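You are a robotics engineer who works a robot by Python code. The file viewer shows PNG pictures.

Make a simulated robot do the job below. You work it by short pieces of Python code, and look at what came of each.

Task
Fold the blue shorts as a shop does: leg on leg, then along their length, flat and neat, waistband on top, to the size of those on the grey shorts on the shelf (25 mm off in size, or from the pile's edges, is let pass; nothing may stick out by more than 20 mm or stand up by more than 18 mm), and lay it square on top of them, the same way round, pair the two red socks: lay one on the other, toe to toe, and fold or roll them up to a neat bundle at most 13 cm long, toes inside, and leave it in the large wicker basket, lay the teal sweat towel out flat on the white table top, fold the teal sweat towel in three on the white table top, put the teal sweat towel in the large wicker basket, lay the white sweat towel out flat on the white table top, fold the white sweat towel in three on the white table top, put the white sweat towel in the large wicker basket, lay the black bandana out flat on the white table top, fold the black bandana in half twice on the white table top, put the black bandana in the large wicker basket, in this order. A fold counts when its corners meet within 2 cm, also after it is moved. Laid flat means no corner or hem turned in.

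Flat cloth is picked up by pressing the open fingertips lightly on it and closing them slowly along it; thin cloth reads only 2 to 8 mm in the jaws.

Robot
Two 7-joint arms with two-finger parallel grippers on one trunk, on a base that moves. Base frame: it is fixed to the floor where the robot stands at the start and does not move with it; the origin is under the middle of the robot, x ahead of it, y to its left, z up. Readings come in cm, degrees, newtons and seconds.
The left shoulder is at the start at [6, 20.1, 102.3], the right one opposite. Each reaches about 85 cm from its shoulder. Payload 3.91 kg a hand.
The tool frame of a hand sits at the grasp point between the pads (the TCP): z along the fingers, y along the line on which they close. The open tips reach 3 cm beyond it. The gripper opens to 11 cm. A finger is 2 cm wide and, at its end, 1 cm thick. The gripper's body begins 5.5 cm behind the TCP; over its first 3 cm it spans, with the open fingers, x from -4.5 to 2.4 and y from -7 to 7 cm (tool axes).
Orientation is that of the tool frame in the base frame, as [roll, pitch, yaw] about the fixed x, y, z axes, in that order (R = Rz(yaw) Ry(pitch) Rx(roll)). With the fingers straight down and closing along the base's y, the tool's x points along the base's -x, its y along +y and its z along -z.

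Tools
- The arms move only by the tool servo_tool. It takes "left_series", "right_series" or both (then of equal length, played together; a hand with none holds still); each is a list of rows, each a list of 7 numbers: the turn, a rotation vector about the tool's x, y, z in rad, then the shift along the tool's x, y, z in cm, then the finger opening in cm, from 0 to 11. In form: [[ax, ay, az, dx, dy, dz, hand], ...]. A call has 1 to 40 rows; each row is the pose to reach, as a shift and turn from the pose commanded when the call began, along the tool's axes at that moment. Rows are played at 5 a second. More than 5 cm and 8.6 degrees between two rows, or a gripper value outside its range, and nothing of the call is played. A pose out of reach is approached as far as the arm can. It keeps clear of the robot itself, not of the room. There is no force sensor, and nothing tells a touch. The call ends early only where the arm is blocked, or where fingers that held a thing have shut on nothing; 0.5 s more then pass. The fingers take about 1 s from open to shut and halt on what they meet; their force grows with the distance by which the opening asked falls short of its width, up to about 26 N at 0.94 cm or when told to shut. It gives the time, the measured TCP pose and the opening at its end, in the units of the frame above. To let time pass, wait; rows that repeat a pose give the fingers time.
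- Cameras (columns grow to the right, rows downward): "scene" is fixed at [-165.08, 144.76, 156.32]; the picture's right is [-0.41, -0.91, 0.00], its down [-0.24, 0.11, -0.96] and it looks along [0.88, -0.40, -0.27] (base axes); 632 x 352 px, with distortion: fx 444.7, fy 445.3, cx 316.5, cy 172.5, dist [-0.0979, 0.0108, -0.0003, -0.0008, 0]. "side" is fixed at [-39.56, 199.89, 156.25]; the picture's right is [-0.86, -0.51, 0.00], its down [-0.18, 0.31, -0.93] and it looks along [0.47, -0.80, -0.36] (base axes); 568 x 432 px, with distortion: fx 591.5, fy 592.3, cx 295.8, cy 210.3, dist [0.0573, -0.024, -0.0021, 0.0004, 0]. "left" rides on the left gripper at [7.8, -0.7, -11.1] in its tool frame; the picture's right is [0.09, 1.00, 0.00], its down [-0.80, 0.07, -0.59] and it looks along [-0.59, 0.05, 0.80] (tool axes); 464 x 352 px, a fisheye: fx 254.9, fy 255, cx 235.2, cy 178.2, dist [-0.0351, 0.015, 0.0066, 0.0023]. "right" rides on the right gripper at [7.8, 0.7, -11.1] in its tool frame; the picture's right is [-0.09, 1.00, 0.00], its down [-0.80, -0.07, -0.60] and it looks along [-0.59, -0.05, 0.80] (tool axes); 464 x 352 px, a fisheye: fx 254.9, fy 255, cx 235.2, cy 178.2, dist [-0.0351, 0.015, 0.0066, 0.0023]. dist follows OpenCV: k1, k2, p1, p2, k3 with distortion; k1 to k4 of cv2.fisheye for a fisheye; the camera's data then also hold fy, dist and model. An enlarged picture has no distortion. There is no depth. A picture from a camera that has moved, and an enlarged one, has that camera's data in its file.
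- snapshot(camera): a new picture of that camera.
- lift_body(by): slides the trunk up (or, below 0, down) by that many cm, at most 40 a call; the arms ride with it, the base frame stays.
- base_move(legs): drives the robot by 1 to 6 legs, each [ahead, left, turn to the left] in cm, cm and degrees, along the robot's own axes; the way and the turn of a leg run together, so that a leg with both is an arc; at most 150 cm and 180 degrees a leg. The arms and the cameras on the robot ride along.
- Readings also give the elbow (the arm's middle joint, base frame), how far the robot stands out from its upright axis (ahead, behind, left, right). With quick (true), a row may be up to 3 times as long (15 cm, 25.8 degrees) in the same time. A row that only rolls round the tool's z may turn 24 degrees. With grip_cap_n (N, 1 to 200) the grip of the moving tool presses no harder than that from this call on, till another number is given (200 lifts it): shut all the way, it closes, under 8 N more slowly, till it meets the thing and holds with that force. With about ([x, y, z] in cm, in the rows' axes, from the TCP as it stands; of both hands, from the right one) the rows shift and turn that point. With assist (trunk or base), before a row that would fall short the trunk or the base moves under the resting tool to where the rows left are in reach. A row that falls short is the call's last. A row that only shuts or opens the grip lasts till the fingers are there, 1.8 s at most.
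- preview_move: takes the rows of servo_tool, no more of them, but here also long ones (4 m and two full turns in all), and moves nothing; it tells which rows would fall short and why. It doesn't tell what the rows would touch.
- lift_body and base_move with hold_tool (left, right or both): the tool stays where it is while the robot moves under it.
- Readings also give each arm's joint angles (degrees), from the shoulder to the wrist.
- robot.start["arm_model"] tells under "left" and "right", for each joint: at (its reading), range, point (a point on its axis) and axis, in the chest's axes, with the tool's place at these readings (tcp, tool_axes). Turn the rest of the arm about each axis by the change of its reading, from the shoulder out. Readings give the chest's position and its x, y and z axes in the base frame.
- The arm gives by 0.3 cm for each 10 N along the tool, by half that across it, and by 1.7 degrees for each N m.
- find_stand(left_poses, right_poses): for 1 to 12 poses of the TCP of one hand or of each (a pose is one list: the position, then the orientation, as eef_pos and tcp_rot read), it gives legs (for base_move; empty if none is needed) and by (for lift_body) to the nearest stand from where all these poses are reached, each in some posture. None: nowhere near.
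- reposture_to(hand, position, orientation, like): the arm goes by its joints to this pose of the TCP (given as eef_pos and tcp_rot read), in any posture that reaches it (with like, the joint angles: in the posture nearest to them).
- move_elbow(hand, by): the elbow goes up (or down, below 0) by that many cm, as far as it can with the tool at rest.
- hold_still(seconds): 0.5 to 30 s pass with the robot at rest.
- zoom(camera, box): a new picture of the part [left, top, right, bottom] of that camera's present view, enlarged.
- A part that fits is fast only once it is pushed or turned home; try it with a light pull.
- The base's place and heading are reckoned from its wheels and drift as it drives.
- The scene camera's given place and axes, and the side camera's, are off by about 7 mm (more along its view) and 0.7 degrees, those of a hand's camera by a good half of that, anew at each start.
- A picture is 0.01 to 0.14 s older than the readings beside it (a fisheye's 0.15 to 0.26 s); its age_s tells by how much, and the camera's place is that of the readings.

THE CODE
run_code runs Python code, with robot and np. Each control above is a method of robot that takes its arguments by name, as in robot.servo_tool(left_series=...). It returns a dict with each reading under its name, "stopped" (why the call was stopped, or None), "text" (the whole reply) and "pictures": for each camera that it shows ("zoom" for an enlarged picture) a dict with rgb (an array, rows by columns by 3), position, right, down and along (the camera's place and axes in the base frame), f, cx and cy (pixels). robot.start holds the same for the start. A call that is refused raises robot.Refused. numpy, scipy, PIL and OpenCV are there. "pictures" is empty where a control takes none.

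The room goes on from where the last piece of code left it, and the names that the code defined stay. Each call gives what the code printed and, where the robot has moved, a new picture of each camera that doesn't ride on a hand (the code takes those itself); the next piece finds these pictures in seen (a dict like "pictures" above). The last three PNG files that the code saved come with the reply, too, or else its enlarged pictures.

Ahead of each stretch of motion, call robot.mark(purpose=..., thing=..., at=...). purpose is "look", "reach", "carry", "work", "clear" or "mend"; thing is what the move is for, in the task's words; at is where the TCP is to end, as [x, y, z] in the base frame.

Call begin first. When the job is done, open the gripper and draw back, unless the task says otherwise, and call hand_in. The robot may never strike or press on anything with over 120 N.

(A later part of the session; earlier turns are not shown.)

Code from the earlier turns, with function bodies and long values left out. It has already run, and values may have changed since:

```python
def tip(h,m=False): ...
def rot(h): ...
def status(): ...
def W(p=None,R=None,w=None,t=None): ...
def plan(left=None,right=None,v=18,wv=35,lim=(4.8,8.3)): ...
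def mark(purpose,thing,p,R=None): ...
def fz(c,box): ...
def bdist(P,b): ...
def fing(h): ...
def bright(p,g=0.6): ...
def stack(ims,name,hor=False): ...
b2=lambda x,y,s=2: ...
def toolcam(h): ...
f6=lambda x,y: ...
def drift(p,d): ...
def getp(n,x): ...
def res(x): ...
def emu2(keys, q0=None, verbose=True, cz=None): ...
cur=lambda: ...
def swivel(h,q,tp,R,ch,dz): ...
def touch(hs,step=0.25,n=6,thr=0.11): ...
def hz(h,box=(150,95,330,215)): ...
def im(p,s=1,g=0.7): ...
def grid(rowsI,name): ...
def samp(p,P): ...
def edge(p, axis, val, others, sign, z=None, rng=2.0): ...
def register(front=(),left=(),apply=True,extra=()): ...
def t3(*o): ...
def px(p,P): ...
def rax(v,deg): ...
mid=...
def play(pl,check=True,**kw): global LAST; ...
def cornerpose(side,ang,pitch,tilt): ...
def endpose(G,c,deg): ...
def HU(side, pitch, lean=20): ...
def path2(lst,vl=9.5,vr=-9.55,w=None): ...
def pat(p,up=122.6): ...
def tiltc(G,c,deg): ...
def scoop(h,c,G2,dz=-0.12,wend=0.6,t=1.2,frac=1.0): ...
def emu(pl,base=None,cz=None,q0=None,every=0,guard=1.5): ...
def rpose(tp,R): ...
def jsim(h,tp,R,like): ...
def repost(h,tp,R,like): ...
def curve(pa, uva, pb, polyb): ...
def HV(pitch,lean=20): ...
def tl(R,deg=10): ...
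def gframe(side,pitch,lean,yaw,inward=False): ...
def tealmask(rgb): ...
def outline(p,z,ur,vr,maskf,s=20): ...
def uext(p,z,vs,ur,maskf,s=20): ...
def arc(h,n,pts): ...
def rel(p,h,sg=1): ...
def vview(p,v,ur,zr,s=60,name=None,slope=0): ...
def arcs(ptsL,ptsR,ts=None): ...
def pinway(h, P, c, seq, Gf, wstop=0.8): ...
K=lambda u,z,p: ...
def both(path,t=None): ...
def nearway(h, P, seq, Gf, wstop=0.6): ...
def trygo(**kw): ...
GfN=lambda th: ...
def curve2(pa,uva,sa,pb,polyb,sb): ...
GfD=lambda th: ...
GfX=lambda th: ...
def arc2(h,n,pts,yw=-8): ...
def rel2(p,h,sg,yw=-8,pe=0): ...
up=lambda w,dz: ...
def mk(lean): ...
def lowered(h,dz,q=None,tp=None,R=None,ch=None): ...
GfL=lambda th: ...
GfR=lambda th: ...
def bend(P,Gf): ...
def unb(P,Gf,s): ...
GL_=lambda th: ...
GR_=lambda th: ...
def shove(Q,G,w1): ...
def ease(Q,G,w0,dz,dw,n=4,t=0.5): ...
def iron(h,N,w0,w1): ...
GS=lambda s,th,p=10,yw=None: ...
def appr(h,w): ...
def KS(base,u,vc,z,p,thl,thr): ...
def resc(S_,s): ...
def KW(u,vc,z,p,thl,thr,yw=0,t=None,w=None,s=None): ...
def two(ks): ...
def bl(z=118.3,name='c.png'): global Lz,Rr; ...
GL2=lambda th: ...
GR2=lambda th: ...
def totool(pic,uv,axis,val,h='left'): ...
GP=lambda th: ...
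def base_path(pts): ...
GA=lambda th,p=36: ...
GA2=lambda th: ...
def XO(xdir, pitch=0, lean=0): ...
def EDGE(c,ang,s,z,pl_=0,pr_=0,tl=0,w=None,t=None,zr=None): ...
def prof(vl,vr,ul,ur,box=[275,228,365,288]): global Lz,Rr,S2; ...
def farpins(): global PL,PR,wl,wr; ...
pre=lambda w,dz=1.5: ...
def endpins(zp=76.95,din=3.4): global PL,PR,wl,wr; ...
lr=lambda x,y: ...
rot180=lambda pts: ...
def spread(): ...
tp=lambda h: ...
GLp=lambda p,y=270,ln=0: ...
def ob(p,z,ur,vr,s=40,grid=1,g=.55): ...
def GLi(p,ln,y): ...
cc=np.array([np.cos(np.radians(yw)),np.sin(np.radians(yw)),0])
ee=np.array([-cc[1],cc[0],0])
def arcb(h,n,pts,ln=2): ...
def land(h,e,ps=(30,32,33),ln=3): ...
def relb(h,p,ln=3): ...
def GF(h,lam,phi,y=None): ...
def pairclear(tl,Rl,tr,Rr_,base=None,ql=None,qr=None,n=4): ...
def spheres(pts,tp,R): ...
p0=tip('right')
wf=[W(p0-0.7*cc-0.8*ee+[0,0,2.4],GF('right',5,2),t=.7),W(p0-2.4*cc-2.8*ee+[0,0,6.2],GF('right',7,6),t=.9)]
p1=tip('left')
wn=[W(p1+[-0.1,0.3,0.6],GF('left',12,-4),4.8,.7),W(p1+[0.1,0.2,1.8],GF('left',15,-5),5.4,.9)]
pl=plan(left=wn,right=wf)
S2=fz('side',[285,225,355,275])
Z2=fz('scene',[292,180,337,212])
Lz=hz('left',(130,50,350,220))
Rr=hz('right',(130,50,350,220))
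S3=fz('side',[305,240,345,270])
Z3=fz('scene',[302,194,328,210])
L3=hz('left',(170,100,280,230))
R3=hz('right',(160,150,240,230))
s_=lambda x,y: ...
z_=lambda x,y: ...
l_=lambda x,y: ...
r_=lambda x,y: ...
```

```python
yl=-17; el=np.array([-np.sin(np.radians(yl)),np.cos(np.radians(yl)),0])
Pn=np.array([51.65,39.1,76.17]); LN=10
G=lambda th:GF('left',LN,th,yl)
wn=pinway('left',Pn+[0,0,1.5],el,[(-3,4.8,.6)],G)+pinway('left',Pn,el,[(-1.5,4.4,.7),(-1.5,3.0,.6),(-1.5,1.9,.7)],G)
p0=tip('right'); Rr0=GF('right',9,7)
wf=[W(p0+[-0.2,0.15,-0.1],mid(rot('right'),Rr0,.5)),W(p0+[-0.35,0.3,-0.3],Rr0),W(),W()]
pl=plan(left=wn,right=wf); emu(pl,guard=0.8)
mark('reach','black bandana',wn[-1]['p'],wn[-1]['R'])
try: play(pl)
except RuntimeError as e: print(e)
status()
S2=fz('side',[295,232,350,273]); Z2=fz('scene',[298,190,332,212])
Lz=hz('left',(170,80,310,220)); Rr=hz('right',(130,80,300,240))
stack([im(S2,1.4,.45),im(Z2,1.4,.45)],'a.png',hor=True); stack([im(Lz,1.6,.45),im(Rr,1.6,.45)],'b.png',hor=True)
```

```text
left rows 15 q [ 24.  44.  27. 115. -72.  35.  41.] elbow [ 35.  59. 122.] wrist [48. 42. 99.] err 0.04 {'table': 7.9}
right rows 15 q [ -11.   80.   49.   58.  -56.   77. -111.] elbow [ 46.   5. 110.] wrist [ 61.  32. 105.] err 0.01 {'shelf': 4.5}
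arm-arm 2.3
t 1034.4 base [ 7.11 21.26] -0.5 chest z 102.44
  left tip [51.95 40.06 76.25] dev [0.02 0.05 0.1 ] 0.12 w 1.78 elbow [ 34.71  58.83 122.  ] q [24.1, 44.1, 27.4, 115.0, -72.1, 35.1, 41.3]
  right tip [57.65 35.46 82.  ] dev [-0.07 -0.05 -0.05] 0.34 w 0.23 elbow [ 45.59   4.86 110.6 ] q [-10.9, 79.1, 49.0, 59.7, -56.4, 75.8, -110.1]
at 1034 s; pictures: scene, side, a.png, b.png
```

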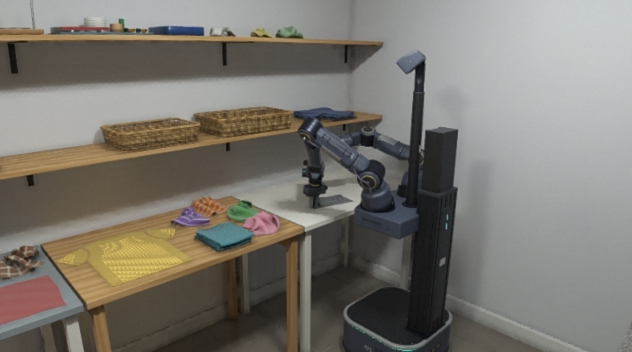

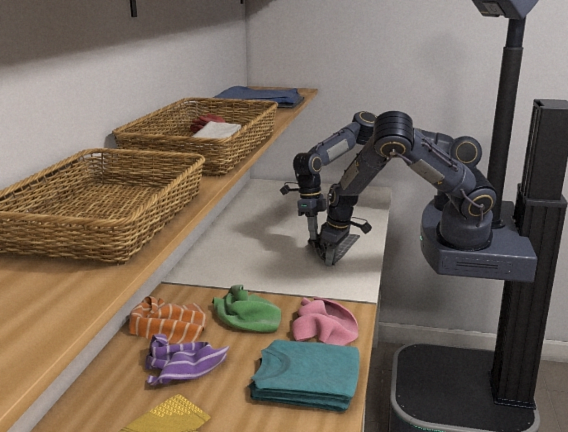

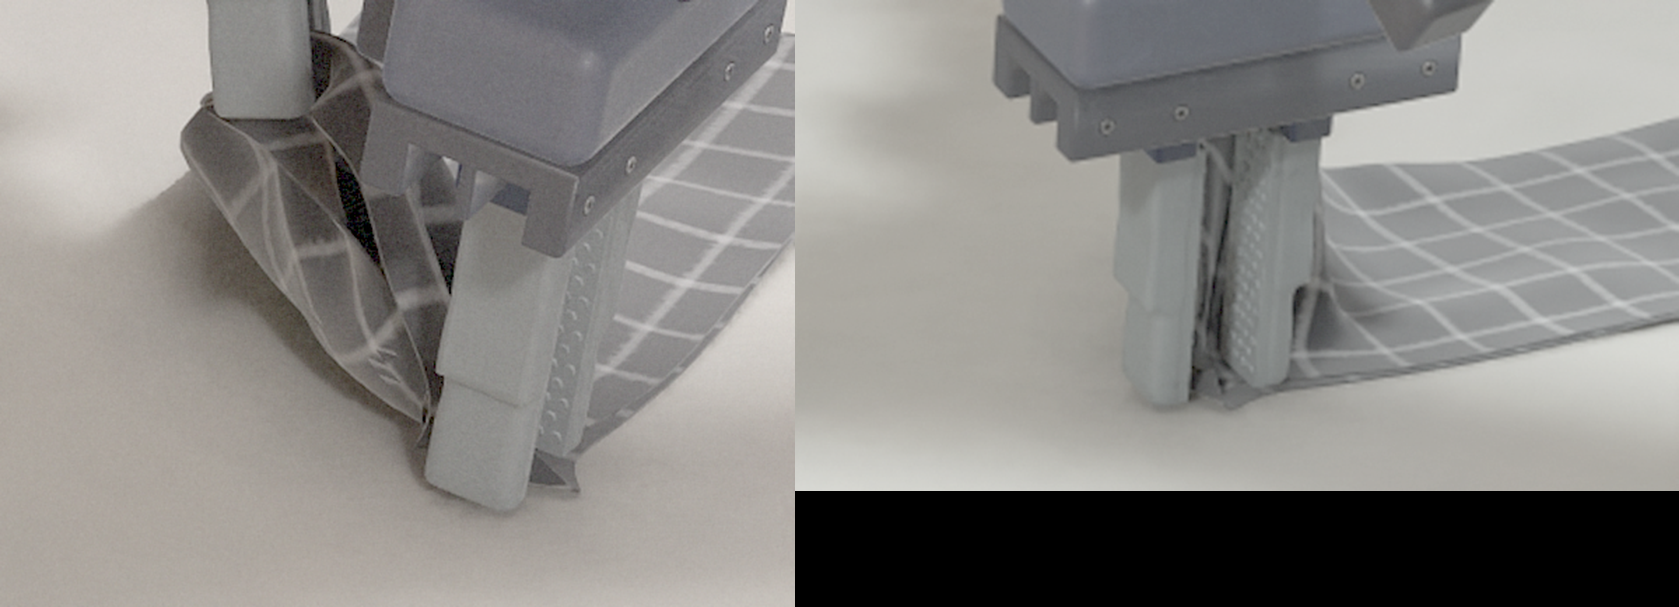

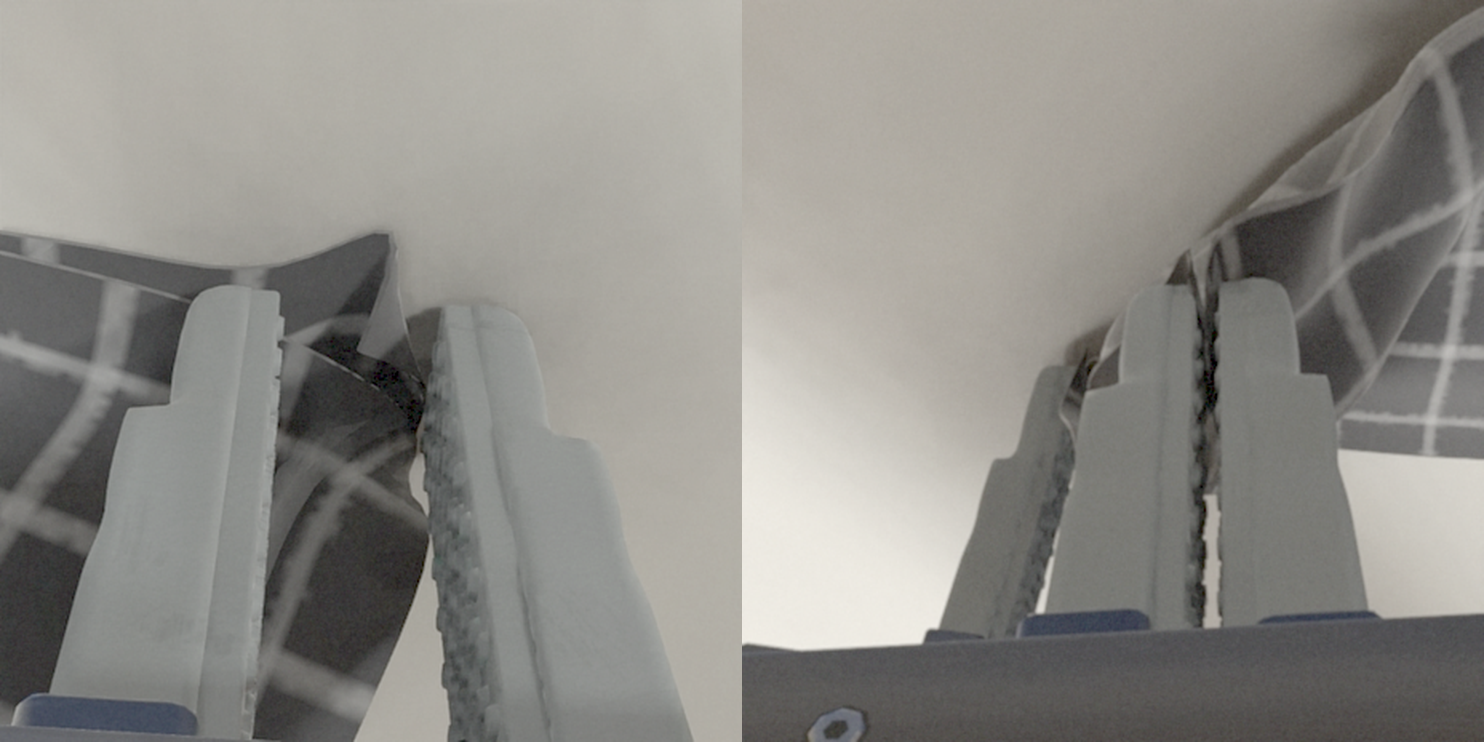

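```python
S3=fz('side',[314,252,338,270]); Z3=fz('scene',[306,197,324,209]); L3=hz('left',(210,115,270,185))
stack([im(S3,1.4,.38),im(Z3,1.4,.38)],'a.png',hor=True); im(L3,2,.36).save('b.png')
```

```text
at 1034 s; pictures: a.png, b.png
```

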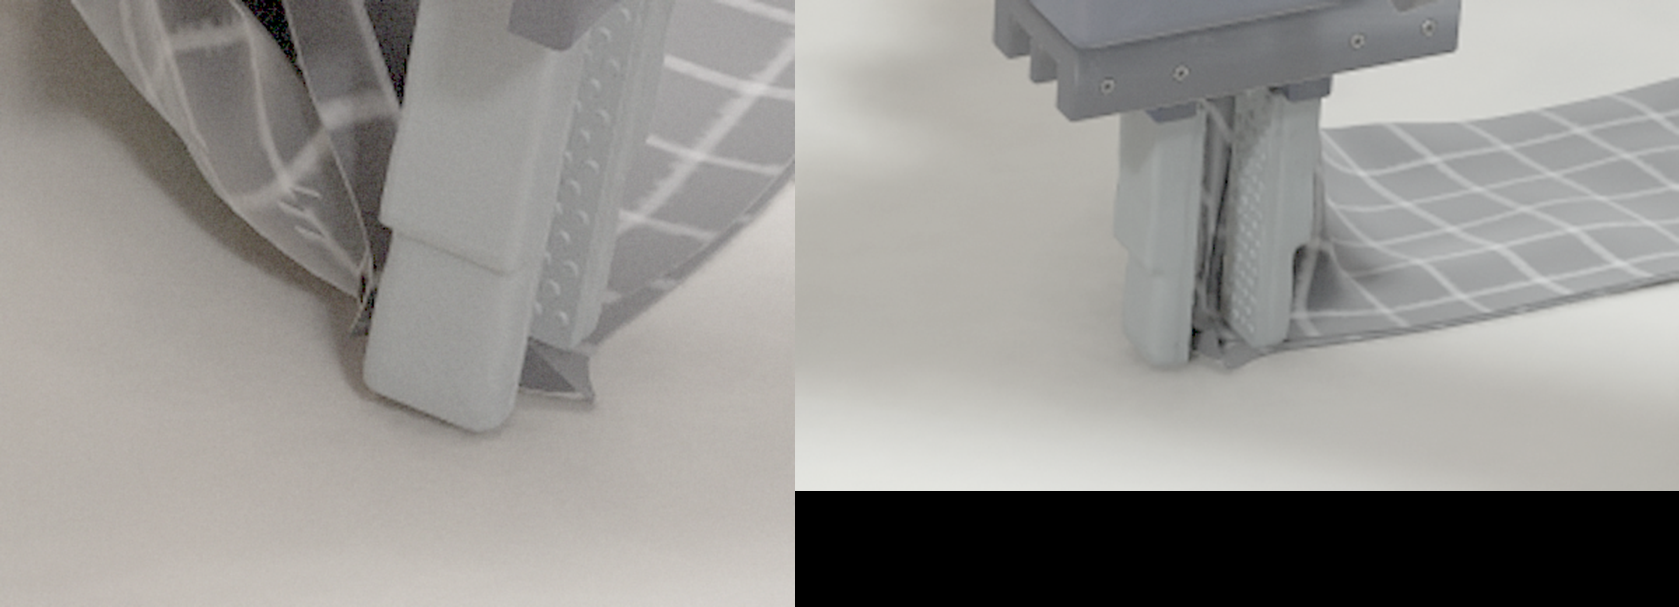

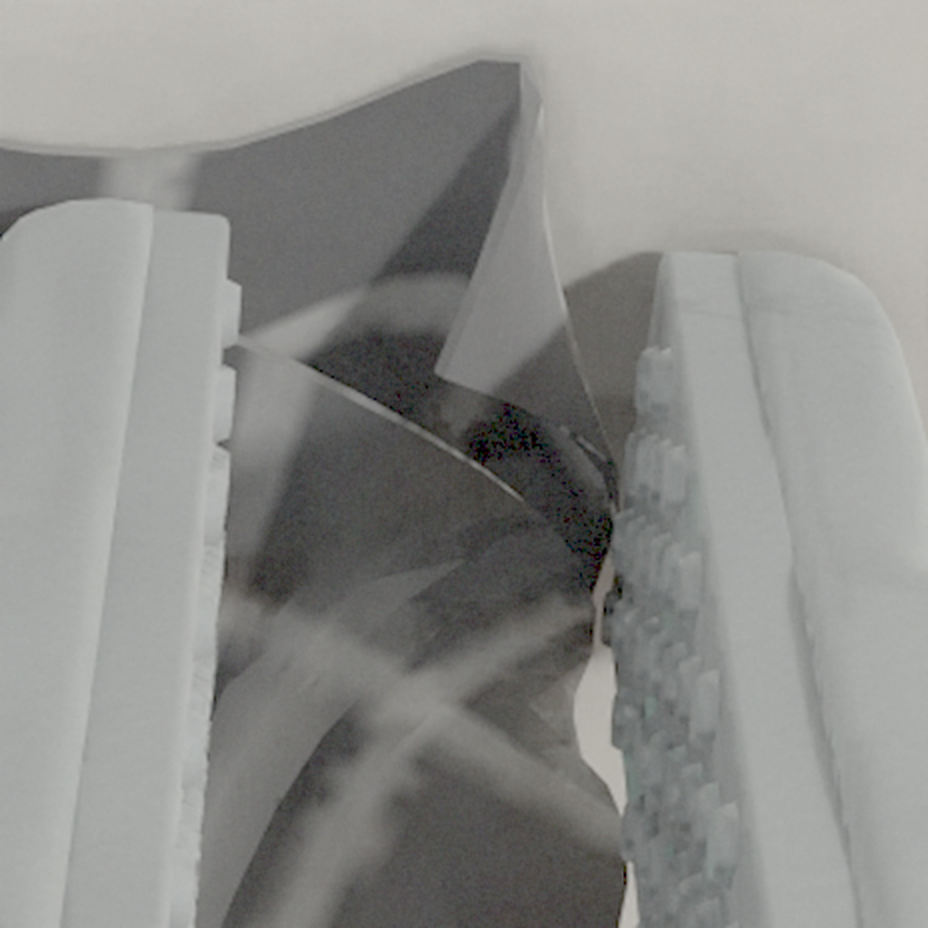

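```python
p1=tip('left'); p0=tip('right'); pe=np.array([61.1,37.55,76.7])
wn=[W(p1+0.9*ee+[-0.3,0,1.3],GF('left',10,-2,-15),3.8,.7),W(p1+1.2*ee+[-0.9,0,2.6],GF('left',9,-1,-13),4.2,.7),W(t=.5),W(np.array([51.0,40.9,78.6]),GF('left',7,0,-12),3.6,.9)]
wf=[W(p0+[1.0,0.7,-1.0],GF('right',7,5),t=.7),W(pe+[-0.7,-0.4,1.9],GF('right',5,2),t=.7),W(pe,GF('right',4,0),t=.5),W(pe+1.7*ee+[0,0,0.7],GF('right',4,0),4.2,.9)]
pl=plan(left=wn,right=wf); emu(pl,guard=0.8)
mark('mend','black bandana',wf[-1]['p'],wf[-1]['R'])
try: play(pl)
except RuntimeError as e: print(e)
status()
S2=fz('side',[285,232,350,275]); Z2=fz('scene',[292,185,340,213])
Lz=hz('left',(130,50,350,220)); Rr=hz('right',(130,50,350,220))
stack([im(S2,1.4,.5),im(Z2,1.4,.5)],'a.png',hor=True); stack([im(Lz,1.6,.5),im(Rr,1.6,.5)],'b.png',hor=True)
```

```text
left rows 16 q [ 24.  41.  29. 115. -66.  41.  42.] elbow [ 34.  59. 124.] wrist [ 48.  42. 102.] err 0.01 {}
right rows 16 q [ -24.   93.   44.   32.  -60.   83. -118.] elbow [ 44.  15. 106.] wrist [ 63.  39. 101.] err 0.03 {'shelf': 4.6}
arm-arm 2.4
t 1038.2 base [ 7.11 21.26] -0.5 chest z 102.44
  left tip [50.98 40.94 78.55] dev [-0.02  0.04 -0.05] 0.32 w 3.58 elbow [ 33.41  58.29 123.8 ] q [22.7, 40.2, 28.3, 115.6, -66.5, 40.3, 42.8]
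  right tip [61.38 39.25 77.35] dev [-0.06  0.03 -0.05] 0.36 w 4.22 elbow [ 43.88  14.33 106.2 ] q [-23.8, 91.7, 43.4, 33.6, -59.1, 81.7, -117.0]
at 1038 s; pictures: scene, side, a.png, b.png
```

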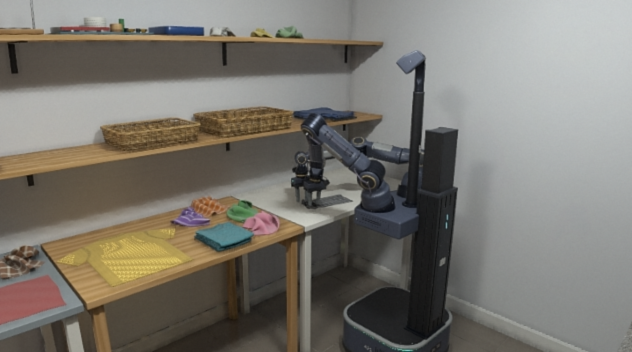

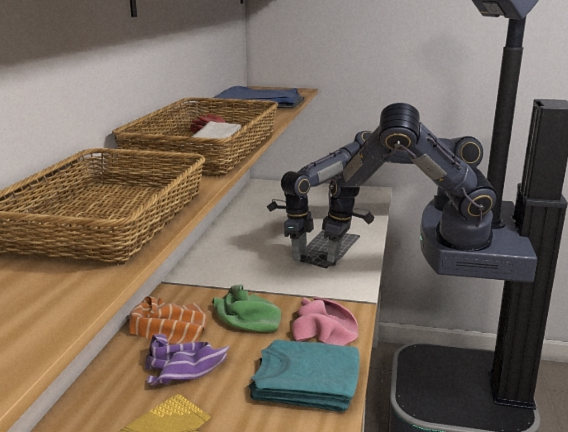

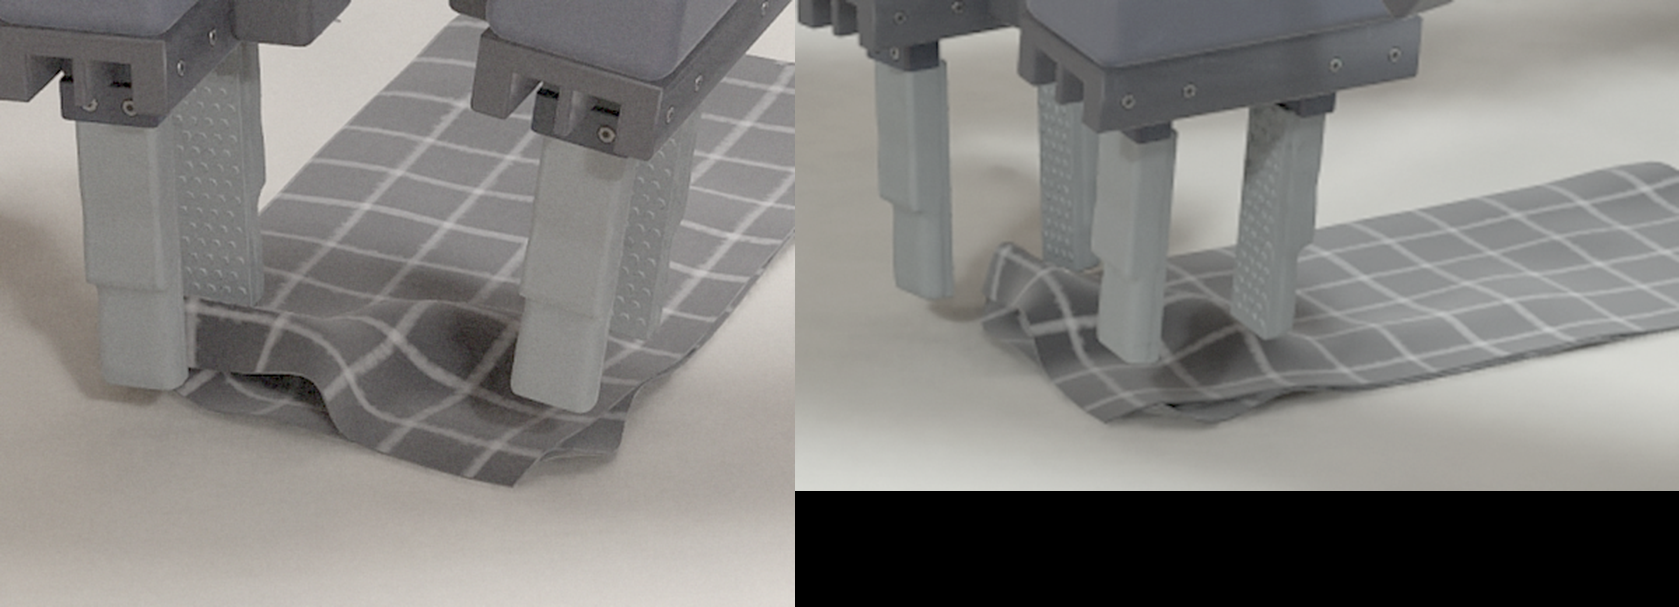

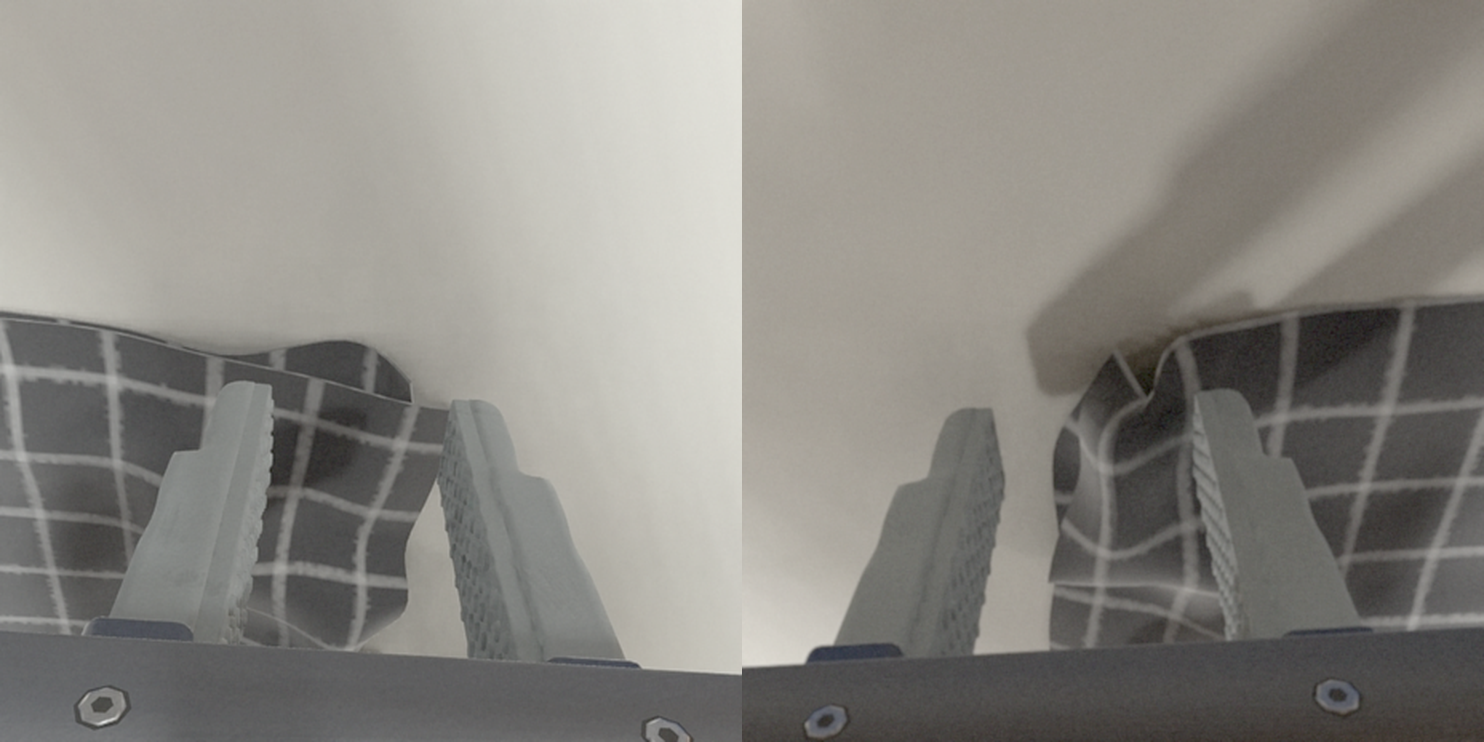

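```python
S3=fz('side',[292,246,338,274]); Z3=fz('scene',[298,194,326,210]); L3=hz('left',(170,100,300,230)); R3=hz('right',(180,100,310,230))
stack([im(S3,1.5,.42),im(Z3,1.5,.42)],'a.png',hor=True); stack([im(L3,1.6,.42),im(R3,1.6,.42)],'b.png',hor=True)
stack([ob(Lz,76.1,(46,64),(31,47),g=.45),ob(Rr,76.1,(48,66),(31,47),g=.45)],'c.png',hor=True)
```

```text
at 1038 s; pictures: a.png, b.png, c.png
```

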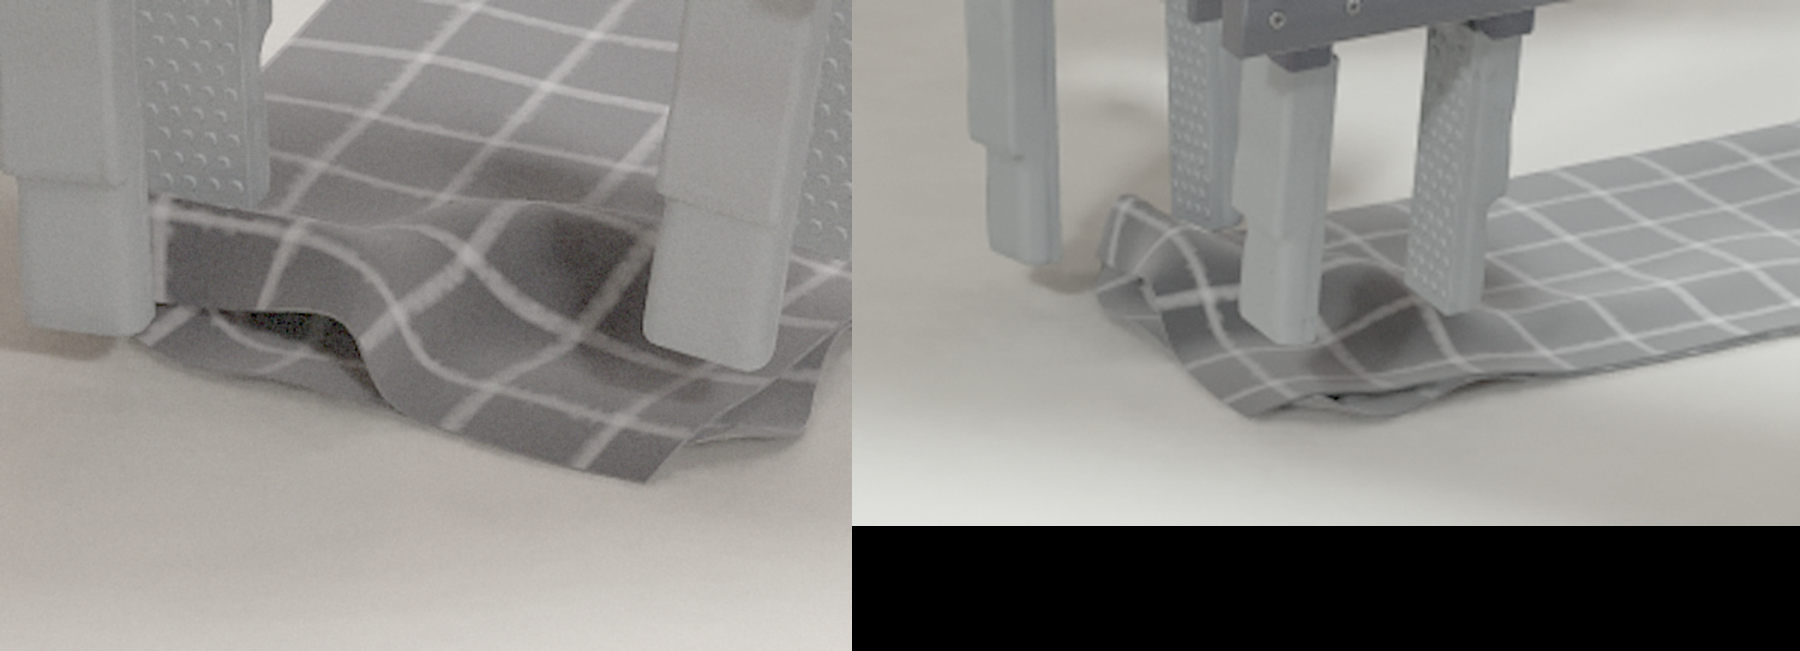

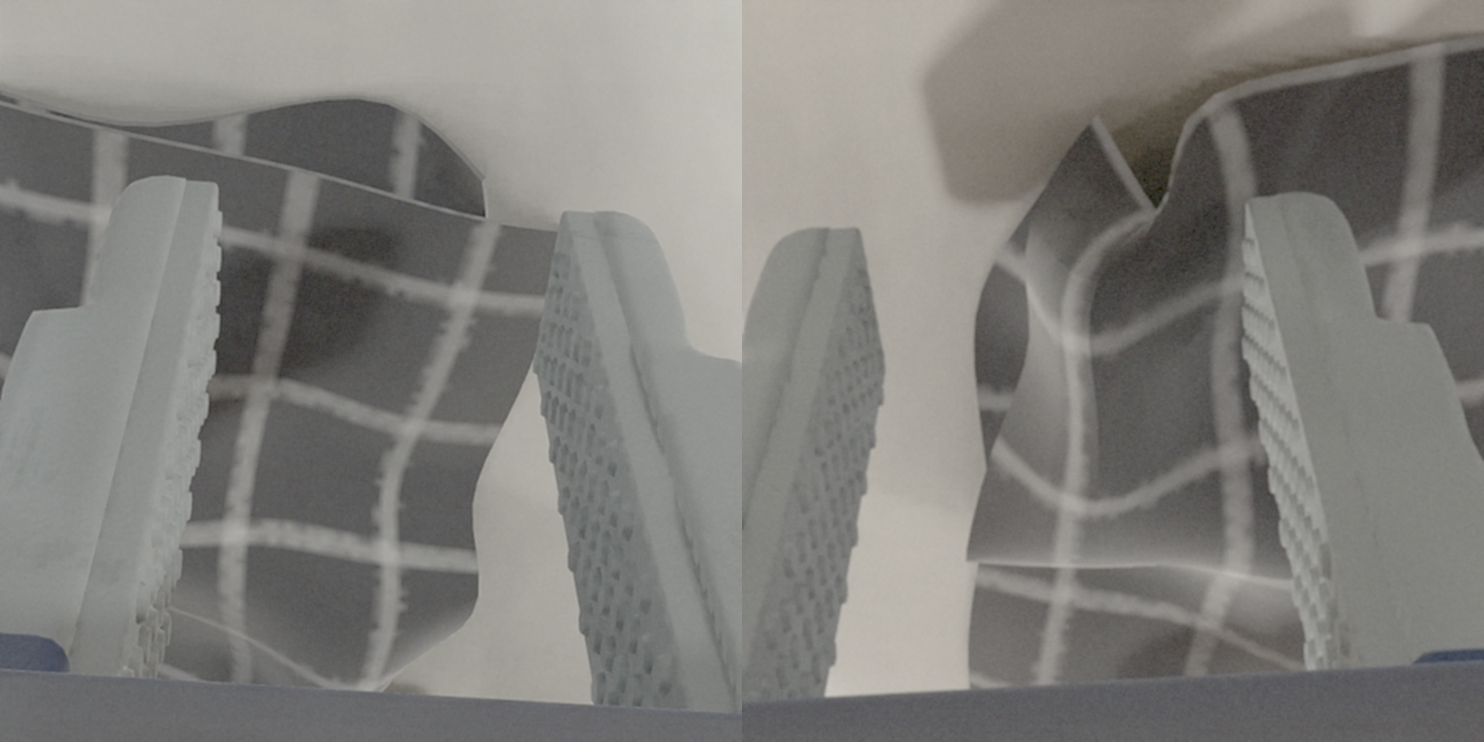

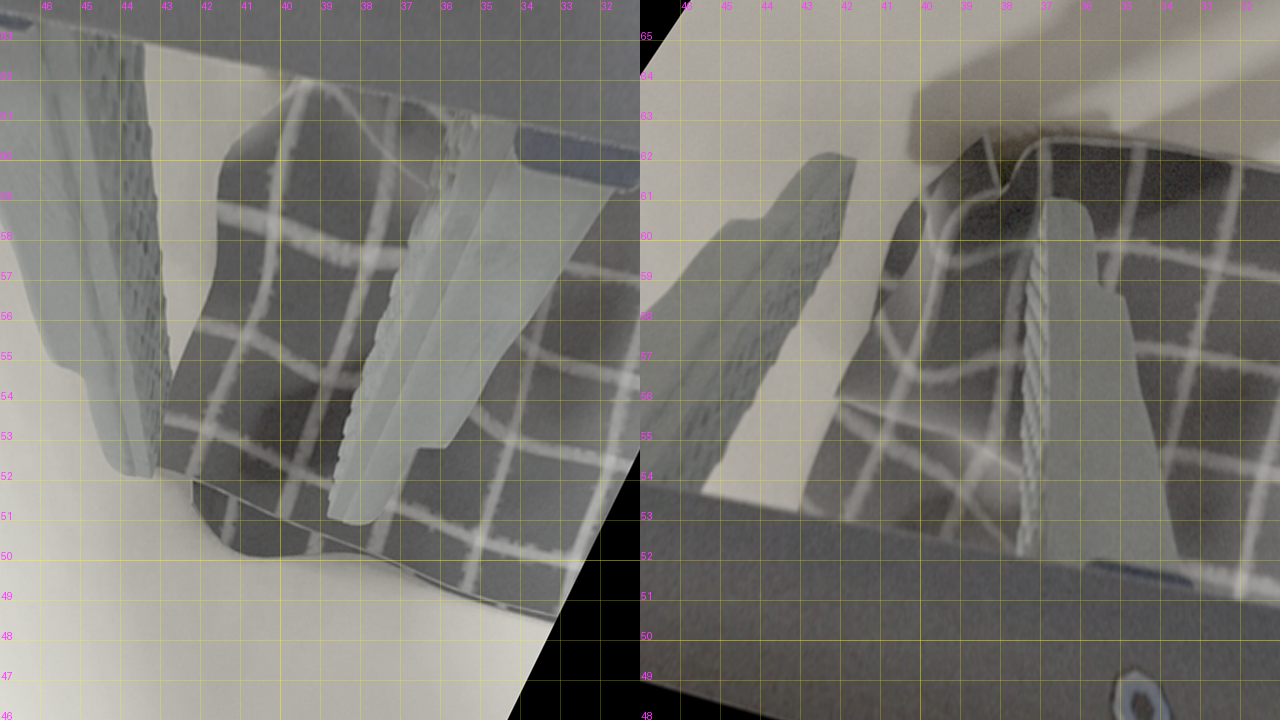

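```python
s_=lambda x,y:(S3,b2(x,y,1.5)); z_=lambda x,y:(Z3,b2(x-852,y,1.5)); l_=lambda x,y:(L3,b2(x,y,1.6)); r_=lambda x,y:(R3,b2(x-742,y,1.6))
print('apex',t3(z_(1126,196),r_(1155,208)),'crease corner',t3(z_(1100,268),r_(1095,117)))
print('apex line1',t3(z_(1174,228),r_(1085,345),s_(295,232)))
print('ridge x',t3(s_(402,305),z_(1208,293),l_(388,548)))
print('top corner',t3(s_(647,484),z_(1253,417)),'top hem l1',t3(l_(487,224),z_(1290,397)),'top edge l1',t3(s_(582,467),z_(1228,400)))
print('top x11',t3(s_(622,422),l_(460,295),z_(1266,384)))
print('bot corner',t3(l_(486,178),z_(1335,398)),t3(l_(486,178),s_(697,441)),'bot hem l1',t3(l_(408,112),z_(1378,415)))
```

```text
apex (array([62.26, 37.85, 77.75]), [0.04, 0.04]) crease corner (array([62.59, 38.42, 75.9 ]), [0.05, 0.05])
apex line1 (array([59.48, 38.87, 77.54]), [0.28, 0.9, 0.82])
ridge x (array([56.67, 40.36, 77.35]), [0.05, 0.12, 0.12])
top corner (array([52.14, 43.11, 75.9 ]), [0.01, 0.01]) top hem l1 (array([51.92, 42.18, 76.29]), [0.07, 0.07]) top edge l1 (array([53.24, 42.89, 75.99]), [0.01, 0.01])
top x11 (array([52.89, 41.84, 76.33]), [0.15, 0.15, 0.12])
bot corner (array([50.74, 42.1 , 76.68]), [0.3, 0.3]) (array([51.4 , 42.24, 76.26]), [0.07, 0.07]) bot hem l1 (array([50.09, 41.23, 76.16]), [0.26, 0.26])
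at 1038 s; pictures: none, as the robot has not moved
```

```python
yr=-17; cR=np.array([61.55,38.0,76.45]); Rg=GF('right',11,6,yr)
cS=np.array([53.9,40.4,76.32]); Rs=GF('left',11,-1,-15)
wf=[W(cR+[0,0.4,0.5],Rg,3.6,.6),W(cR+[0,0,0.1],Rg,2.6,.5),W(cR,Rg,1.0,.6),W(cR,Rg,0,.5)]
wn=[W(t=.6),W(cS+[-1.3,0.2,1.9],Rs,2.2,.5),W(cS+[-0.2,0,1.2],Rs,1.3,.6),W(cS+[0,0,0.6],Rs,1.3,.5)]
pl=plan(left=wn,right=wf); emu(pl,guard=0.8)
mark('mend','black bandana',cR,Rg)
try: play(pl)
except RuntimeError as e: print(e)
status()
S2=fz('side',[285,232,350,275]); Z2=fz('scene',[292,185,340,213])
Lz=hz('left',(150,70,330,210)); Rr=hz('right',(150,70,330,210))
stack([im(S2,1.4,.5),im(Z2,1.4,.5)],'a.png',hor=True); stack([im(Lz,1.6,.5),im(Rr,1.6,.5)],'b.png',hor=True)
```

```text
left rows 13 q [ 23.  44.  27. 112. -71.  36.  41.] elbow [ 35.  59. 122.] wrist [ 50.  42. 100.] err 0.02 {}
right rows 13 q [ -17.   91.   47.   36.  -55.   79. -116.] elbow [ 45.  11. 105.] wrist [65. 34. 99.] err 0.04 {'shelf': 7.3}
arm-arm 2.2
t 1041.4 base [ 7.11 21.26] -0.5 chest z 102.41
  left tip [53.88 40.43 76.9 ] dev [-0.02  0.03 -0.02] 0.23 w 1.18 elbow [ 34.9   58.75 122.  ] q [23.7, 44.2, 27.8, 112.2, -71.0, 36.3, 41.5]
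  right tip [61.53 38.05 76.48] dev [-0.02  0.05  0.03] 0.1 w 0.23 elbow [ 45.3   10.71 105.3 ] q [-17.0, 90.9, 46.4, 37.6, -54.8, 78.3, -115.7]
at 1041 s; pictures: scene, side, a.png, b.png
```

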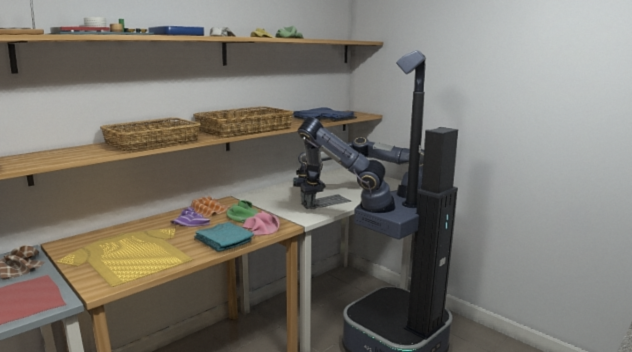

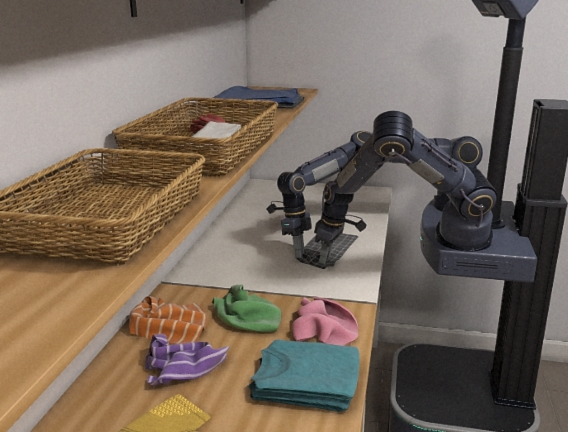

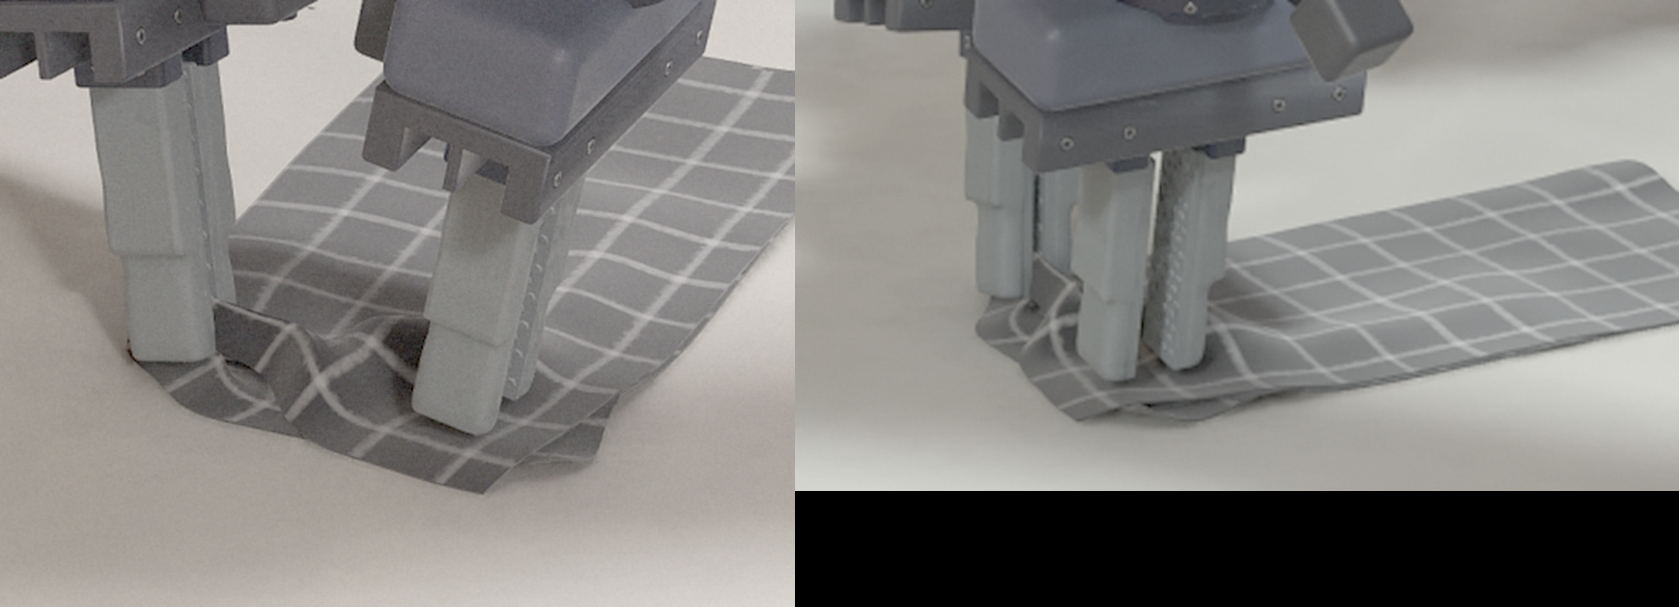

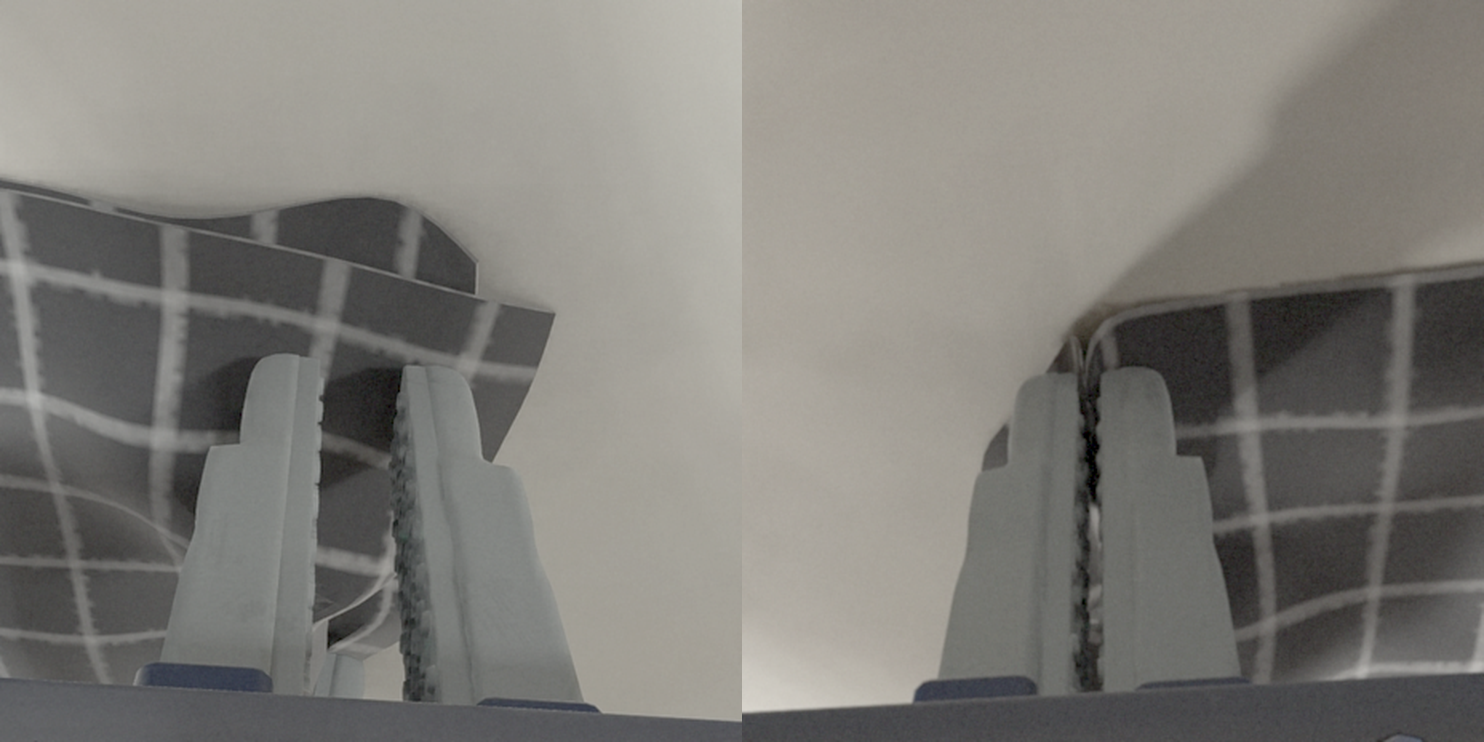

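```python
cS=np.array([53.9,40.4,76.2])
wn=[W(cS,Rs,1.3,.5),W(cS+[-1.85,-0.85,-0.04],GF('left',8,-1,-10),1.3,1.2)]
pl=plan(left=wn); emu(pl,guard=0.8)
mark('mend','black bandana',wn[-1]['p'],wn[-1]['R'])
try: play(pl)
except RuntimeError as e: print(e)
status()
S2=fz('side',[285,232,350,275]); Z2=fz('scene',[292,185,340,213])
Lz=hz('left',(150,70,330,210)); Rr=hz('right',(150,70,330,210))
stack([im(S2,1.4,.5),im(Z2,1.4,.5)],'a.png',hor=True); stack([im(Lz,1.6,.5),im(Rr,1.6,.5)],'b.png',hor=True)
```

```text
left rows 11 q [ 21.  45.  26. 113. -71.  38.  49.] elbow [ 36.  58. 122.] wrist [49. 41. 99.] err 0.01 {}
arm-arm 2.2
t 1044.2 base [ 7.11 21.26] -0.5 chest z 102.42
  left tip [52.18 39.56 76.31] dev [0.13 0.01 0.15] 0.23 w 1.2 elbow [ 35.52  57.63 122.2 ] q [20.5, 44.6, 25.9, 113.6, -70.6, 37.5, 48.9]
  right tip [61.46 38.06 76.49] dev [-0.09  0.06  0.04] 0.16 w 0.23 elbow [ 45.3   10.71 105.3 ] q [-17.1, 91.0, 46.4, 37.5, -54.7, 78.3, -115.7]
at 1044 s; pictures: scene, side, a.png, b.png
```

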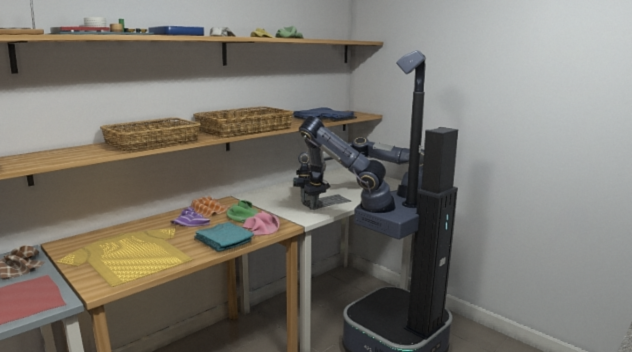

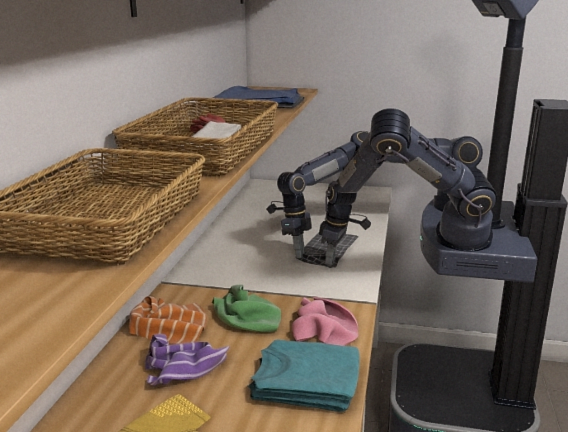

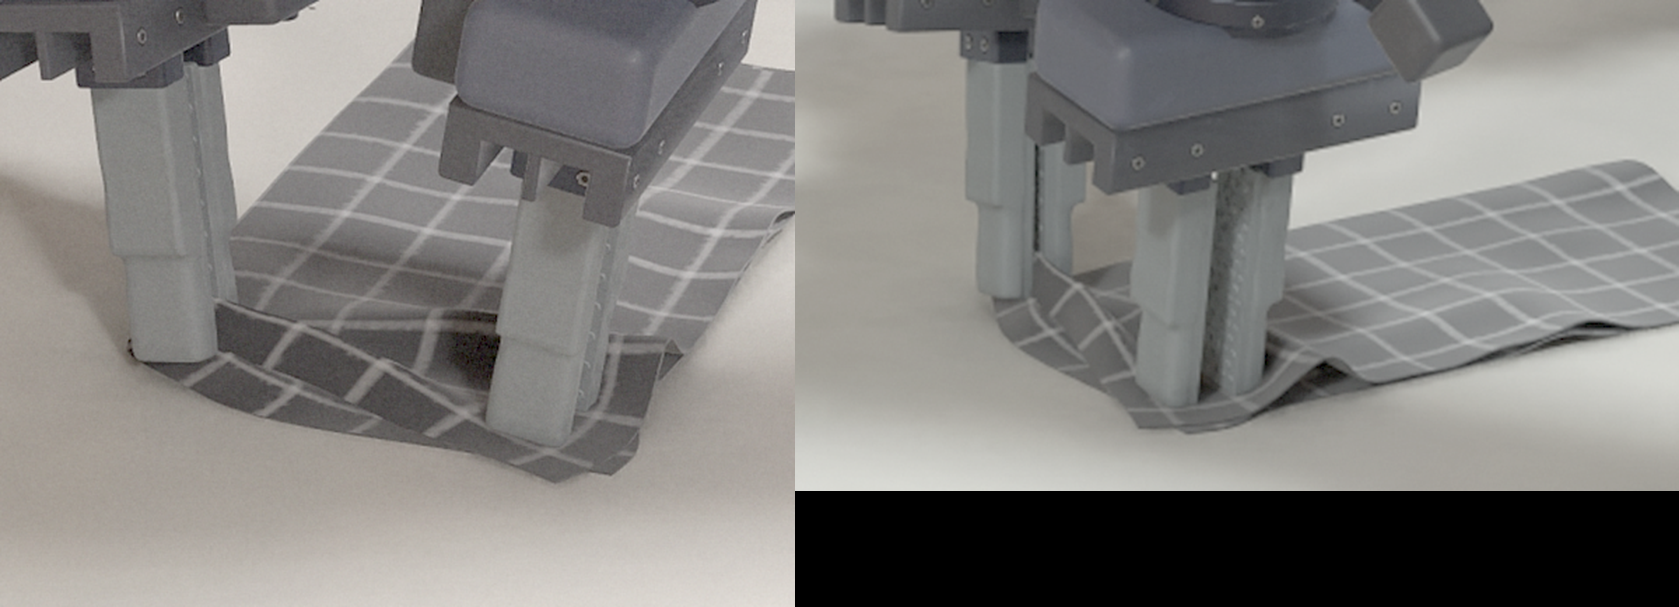

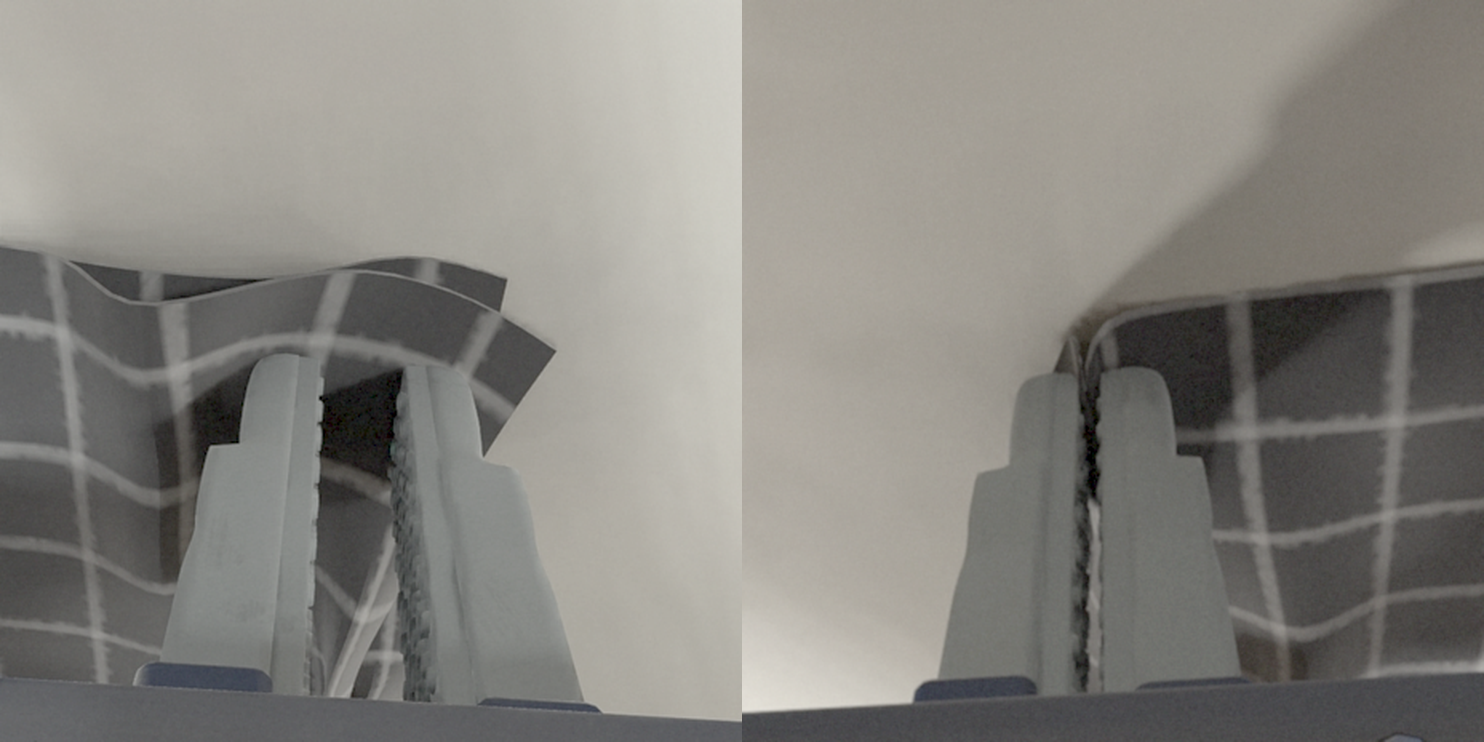

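```python
L3=hz('left',(130,90,310,230)); S3=fz('side',[295,246,342,274])
stack([ob(L3,76.05,(46,58),(32,46),s=50,g=.45),ob(S3,76.05,(46,64),(32,46),s=50,g=.45)],'a.png',hor=True)
Zf=fz('scene',[298,192,345,212]); im(Zf,2.2,.45).save('b.png')
```

```text
at 1044 s; pictures: a.png, b.png
```

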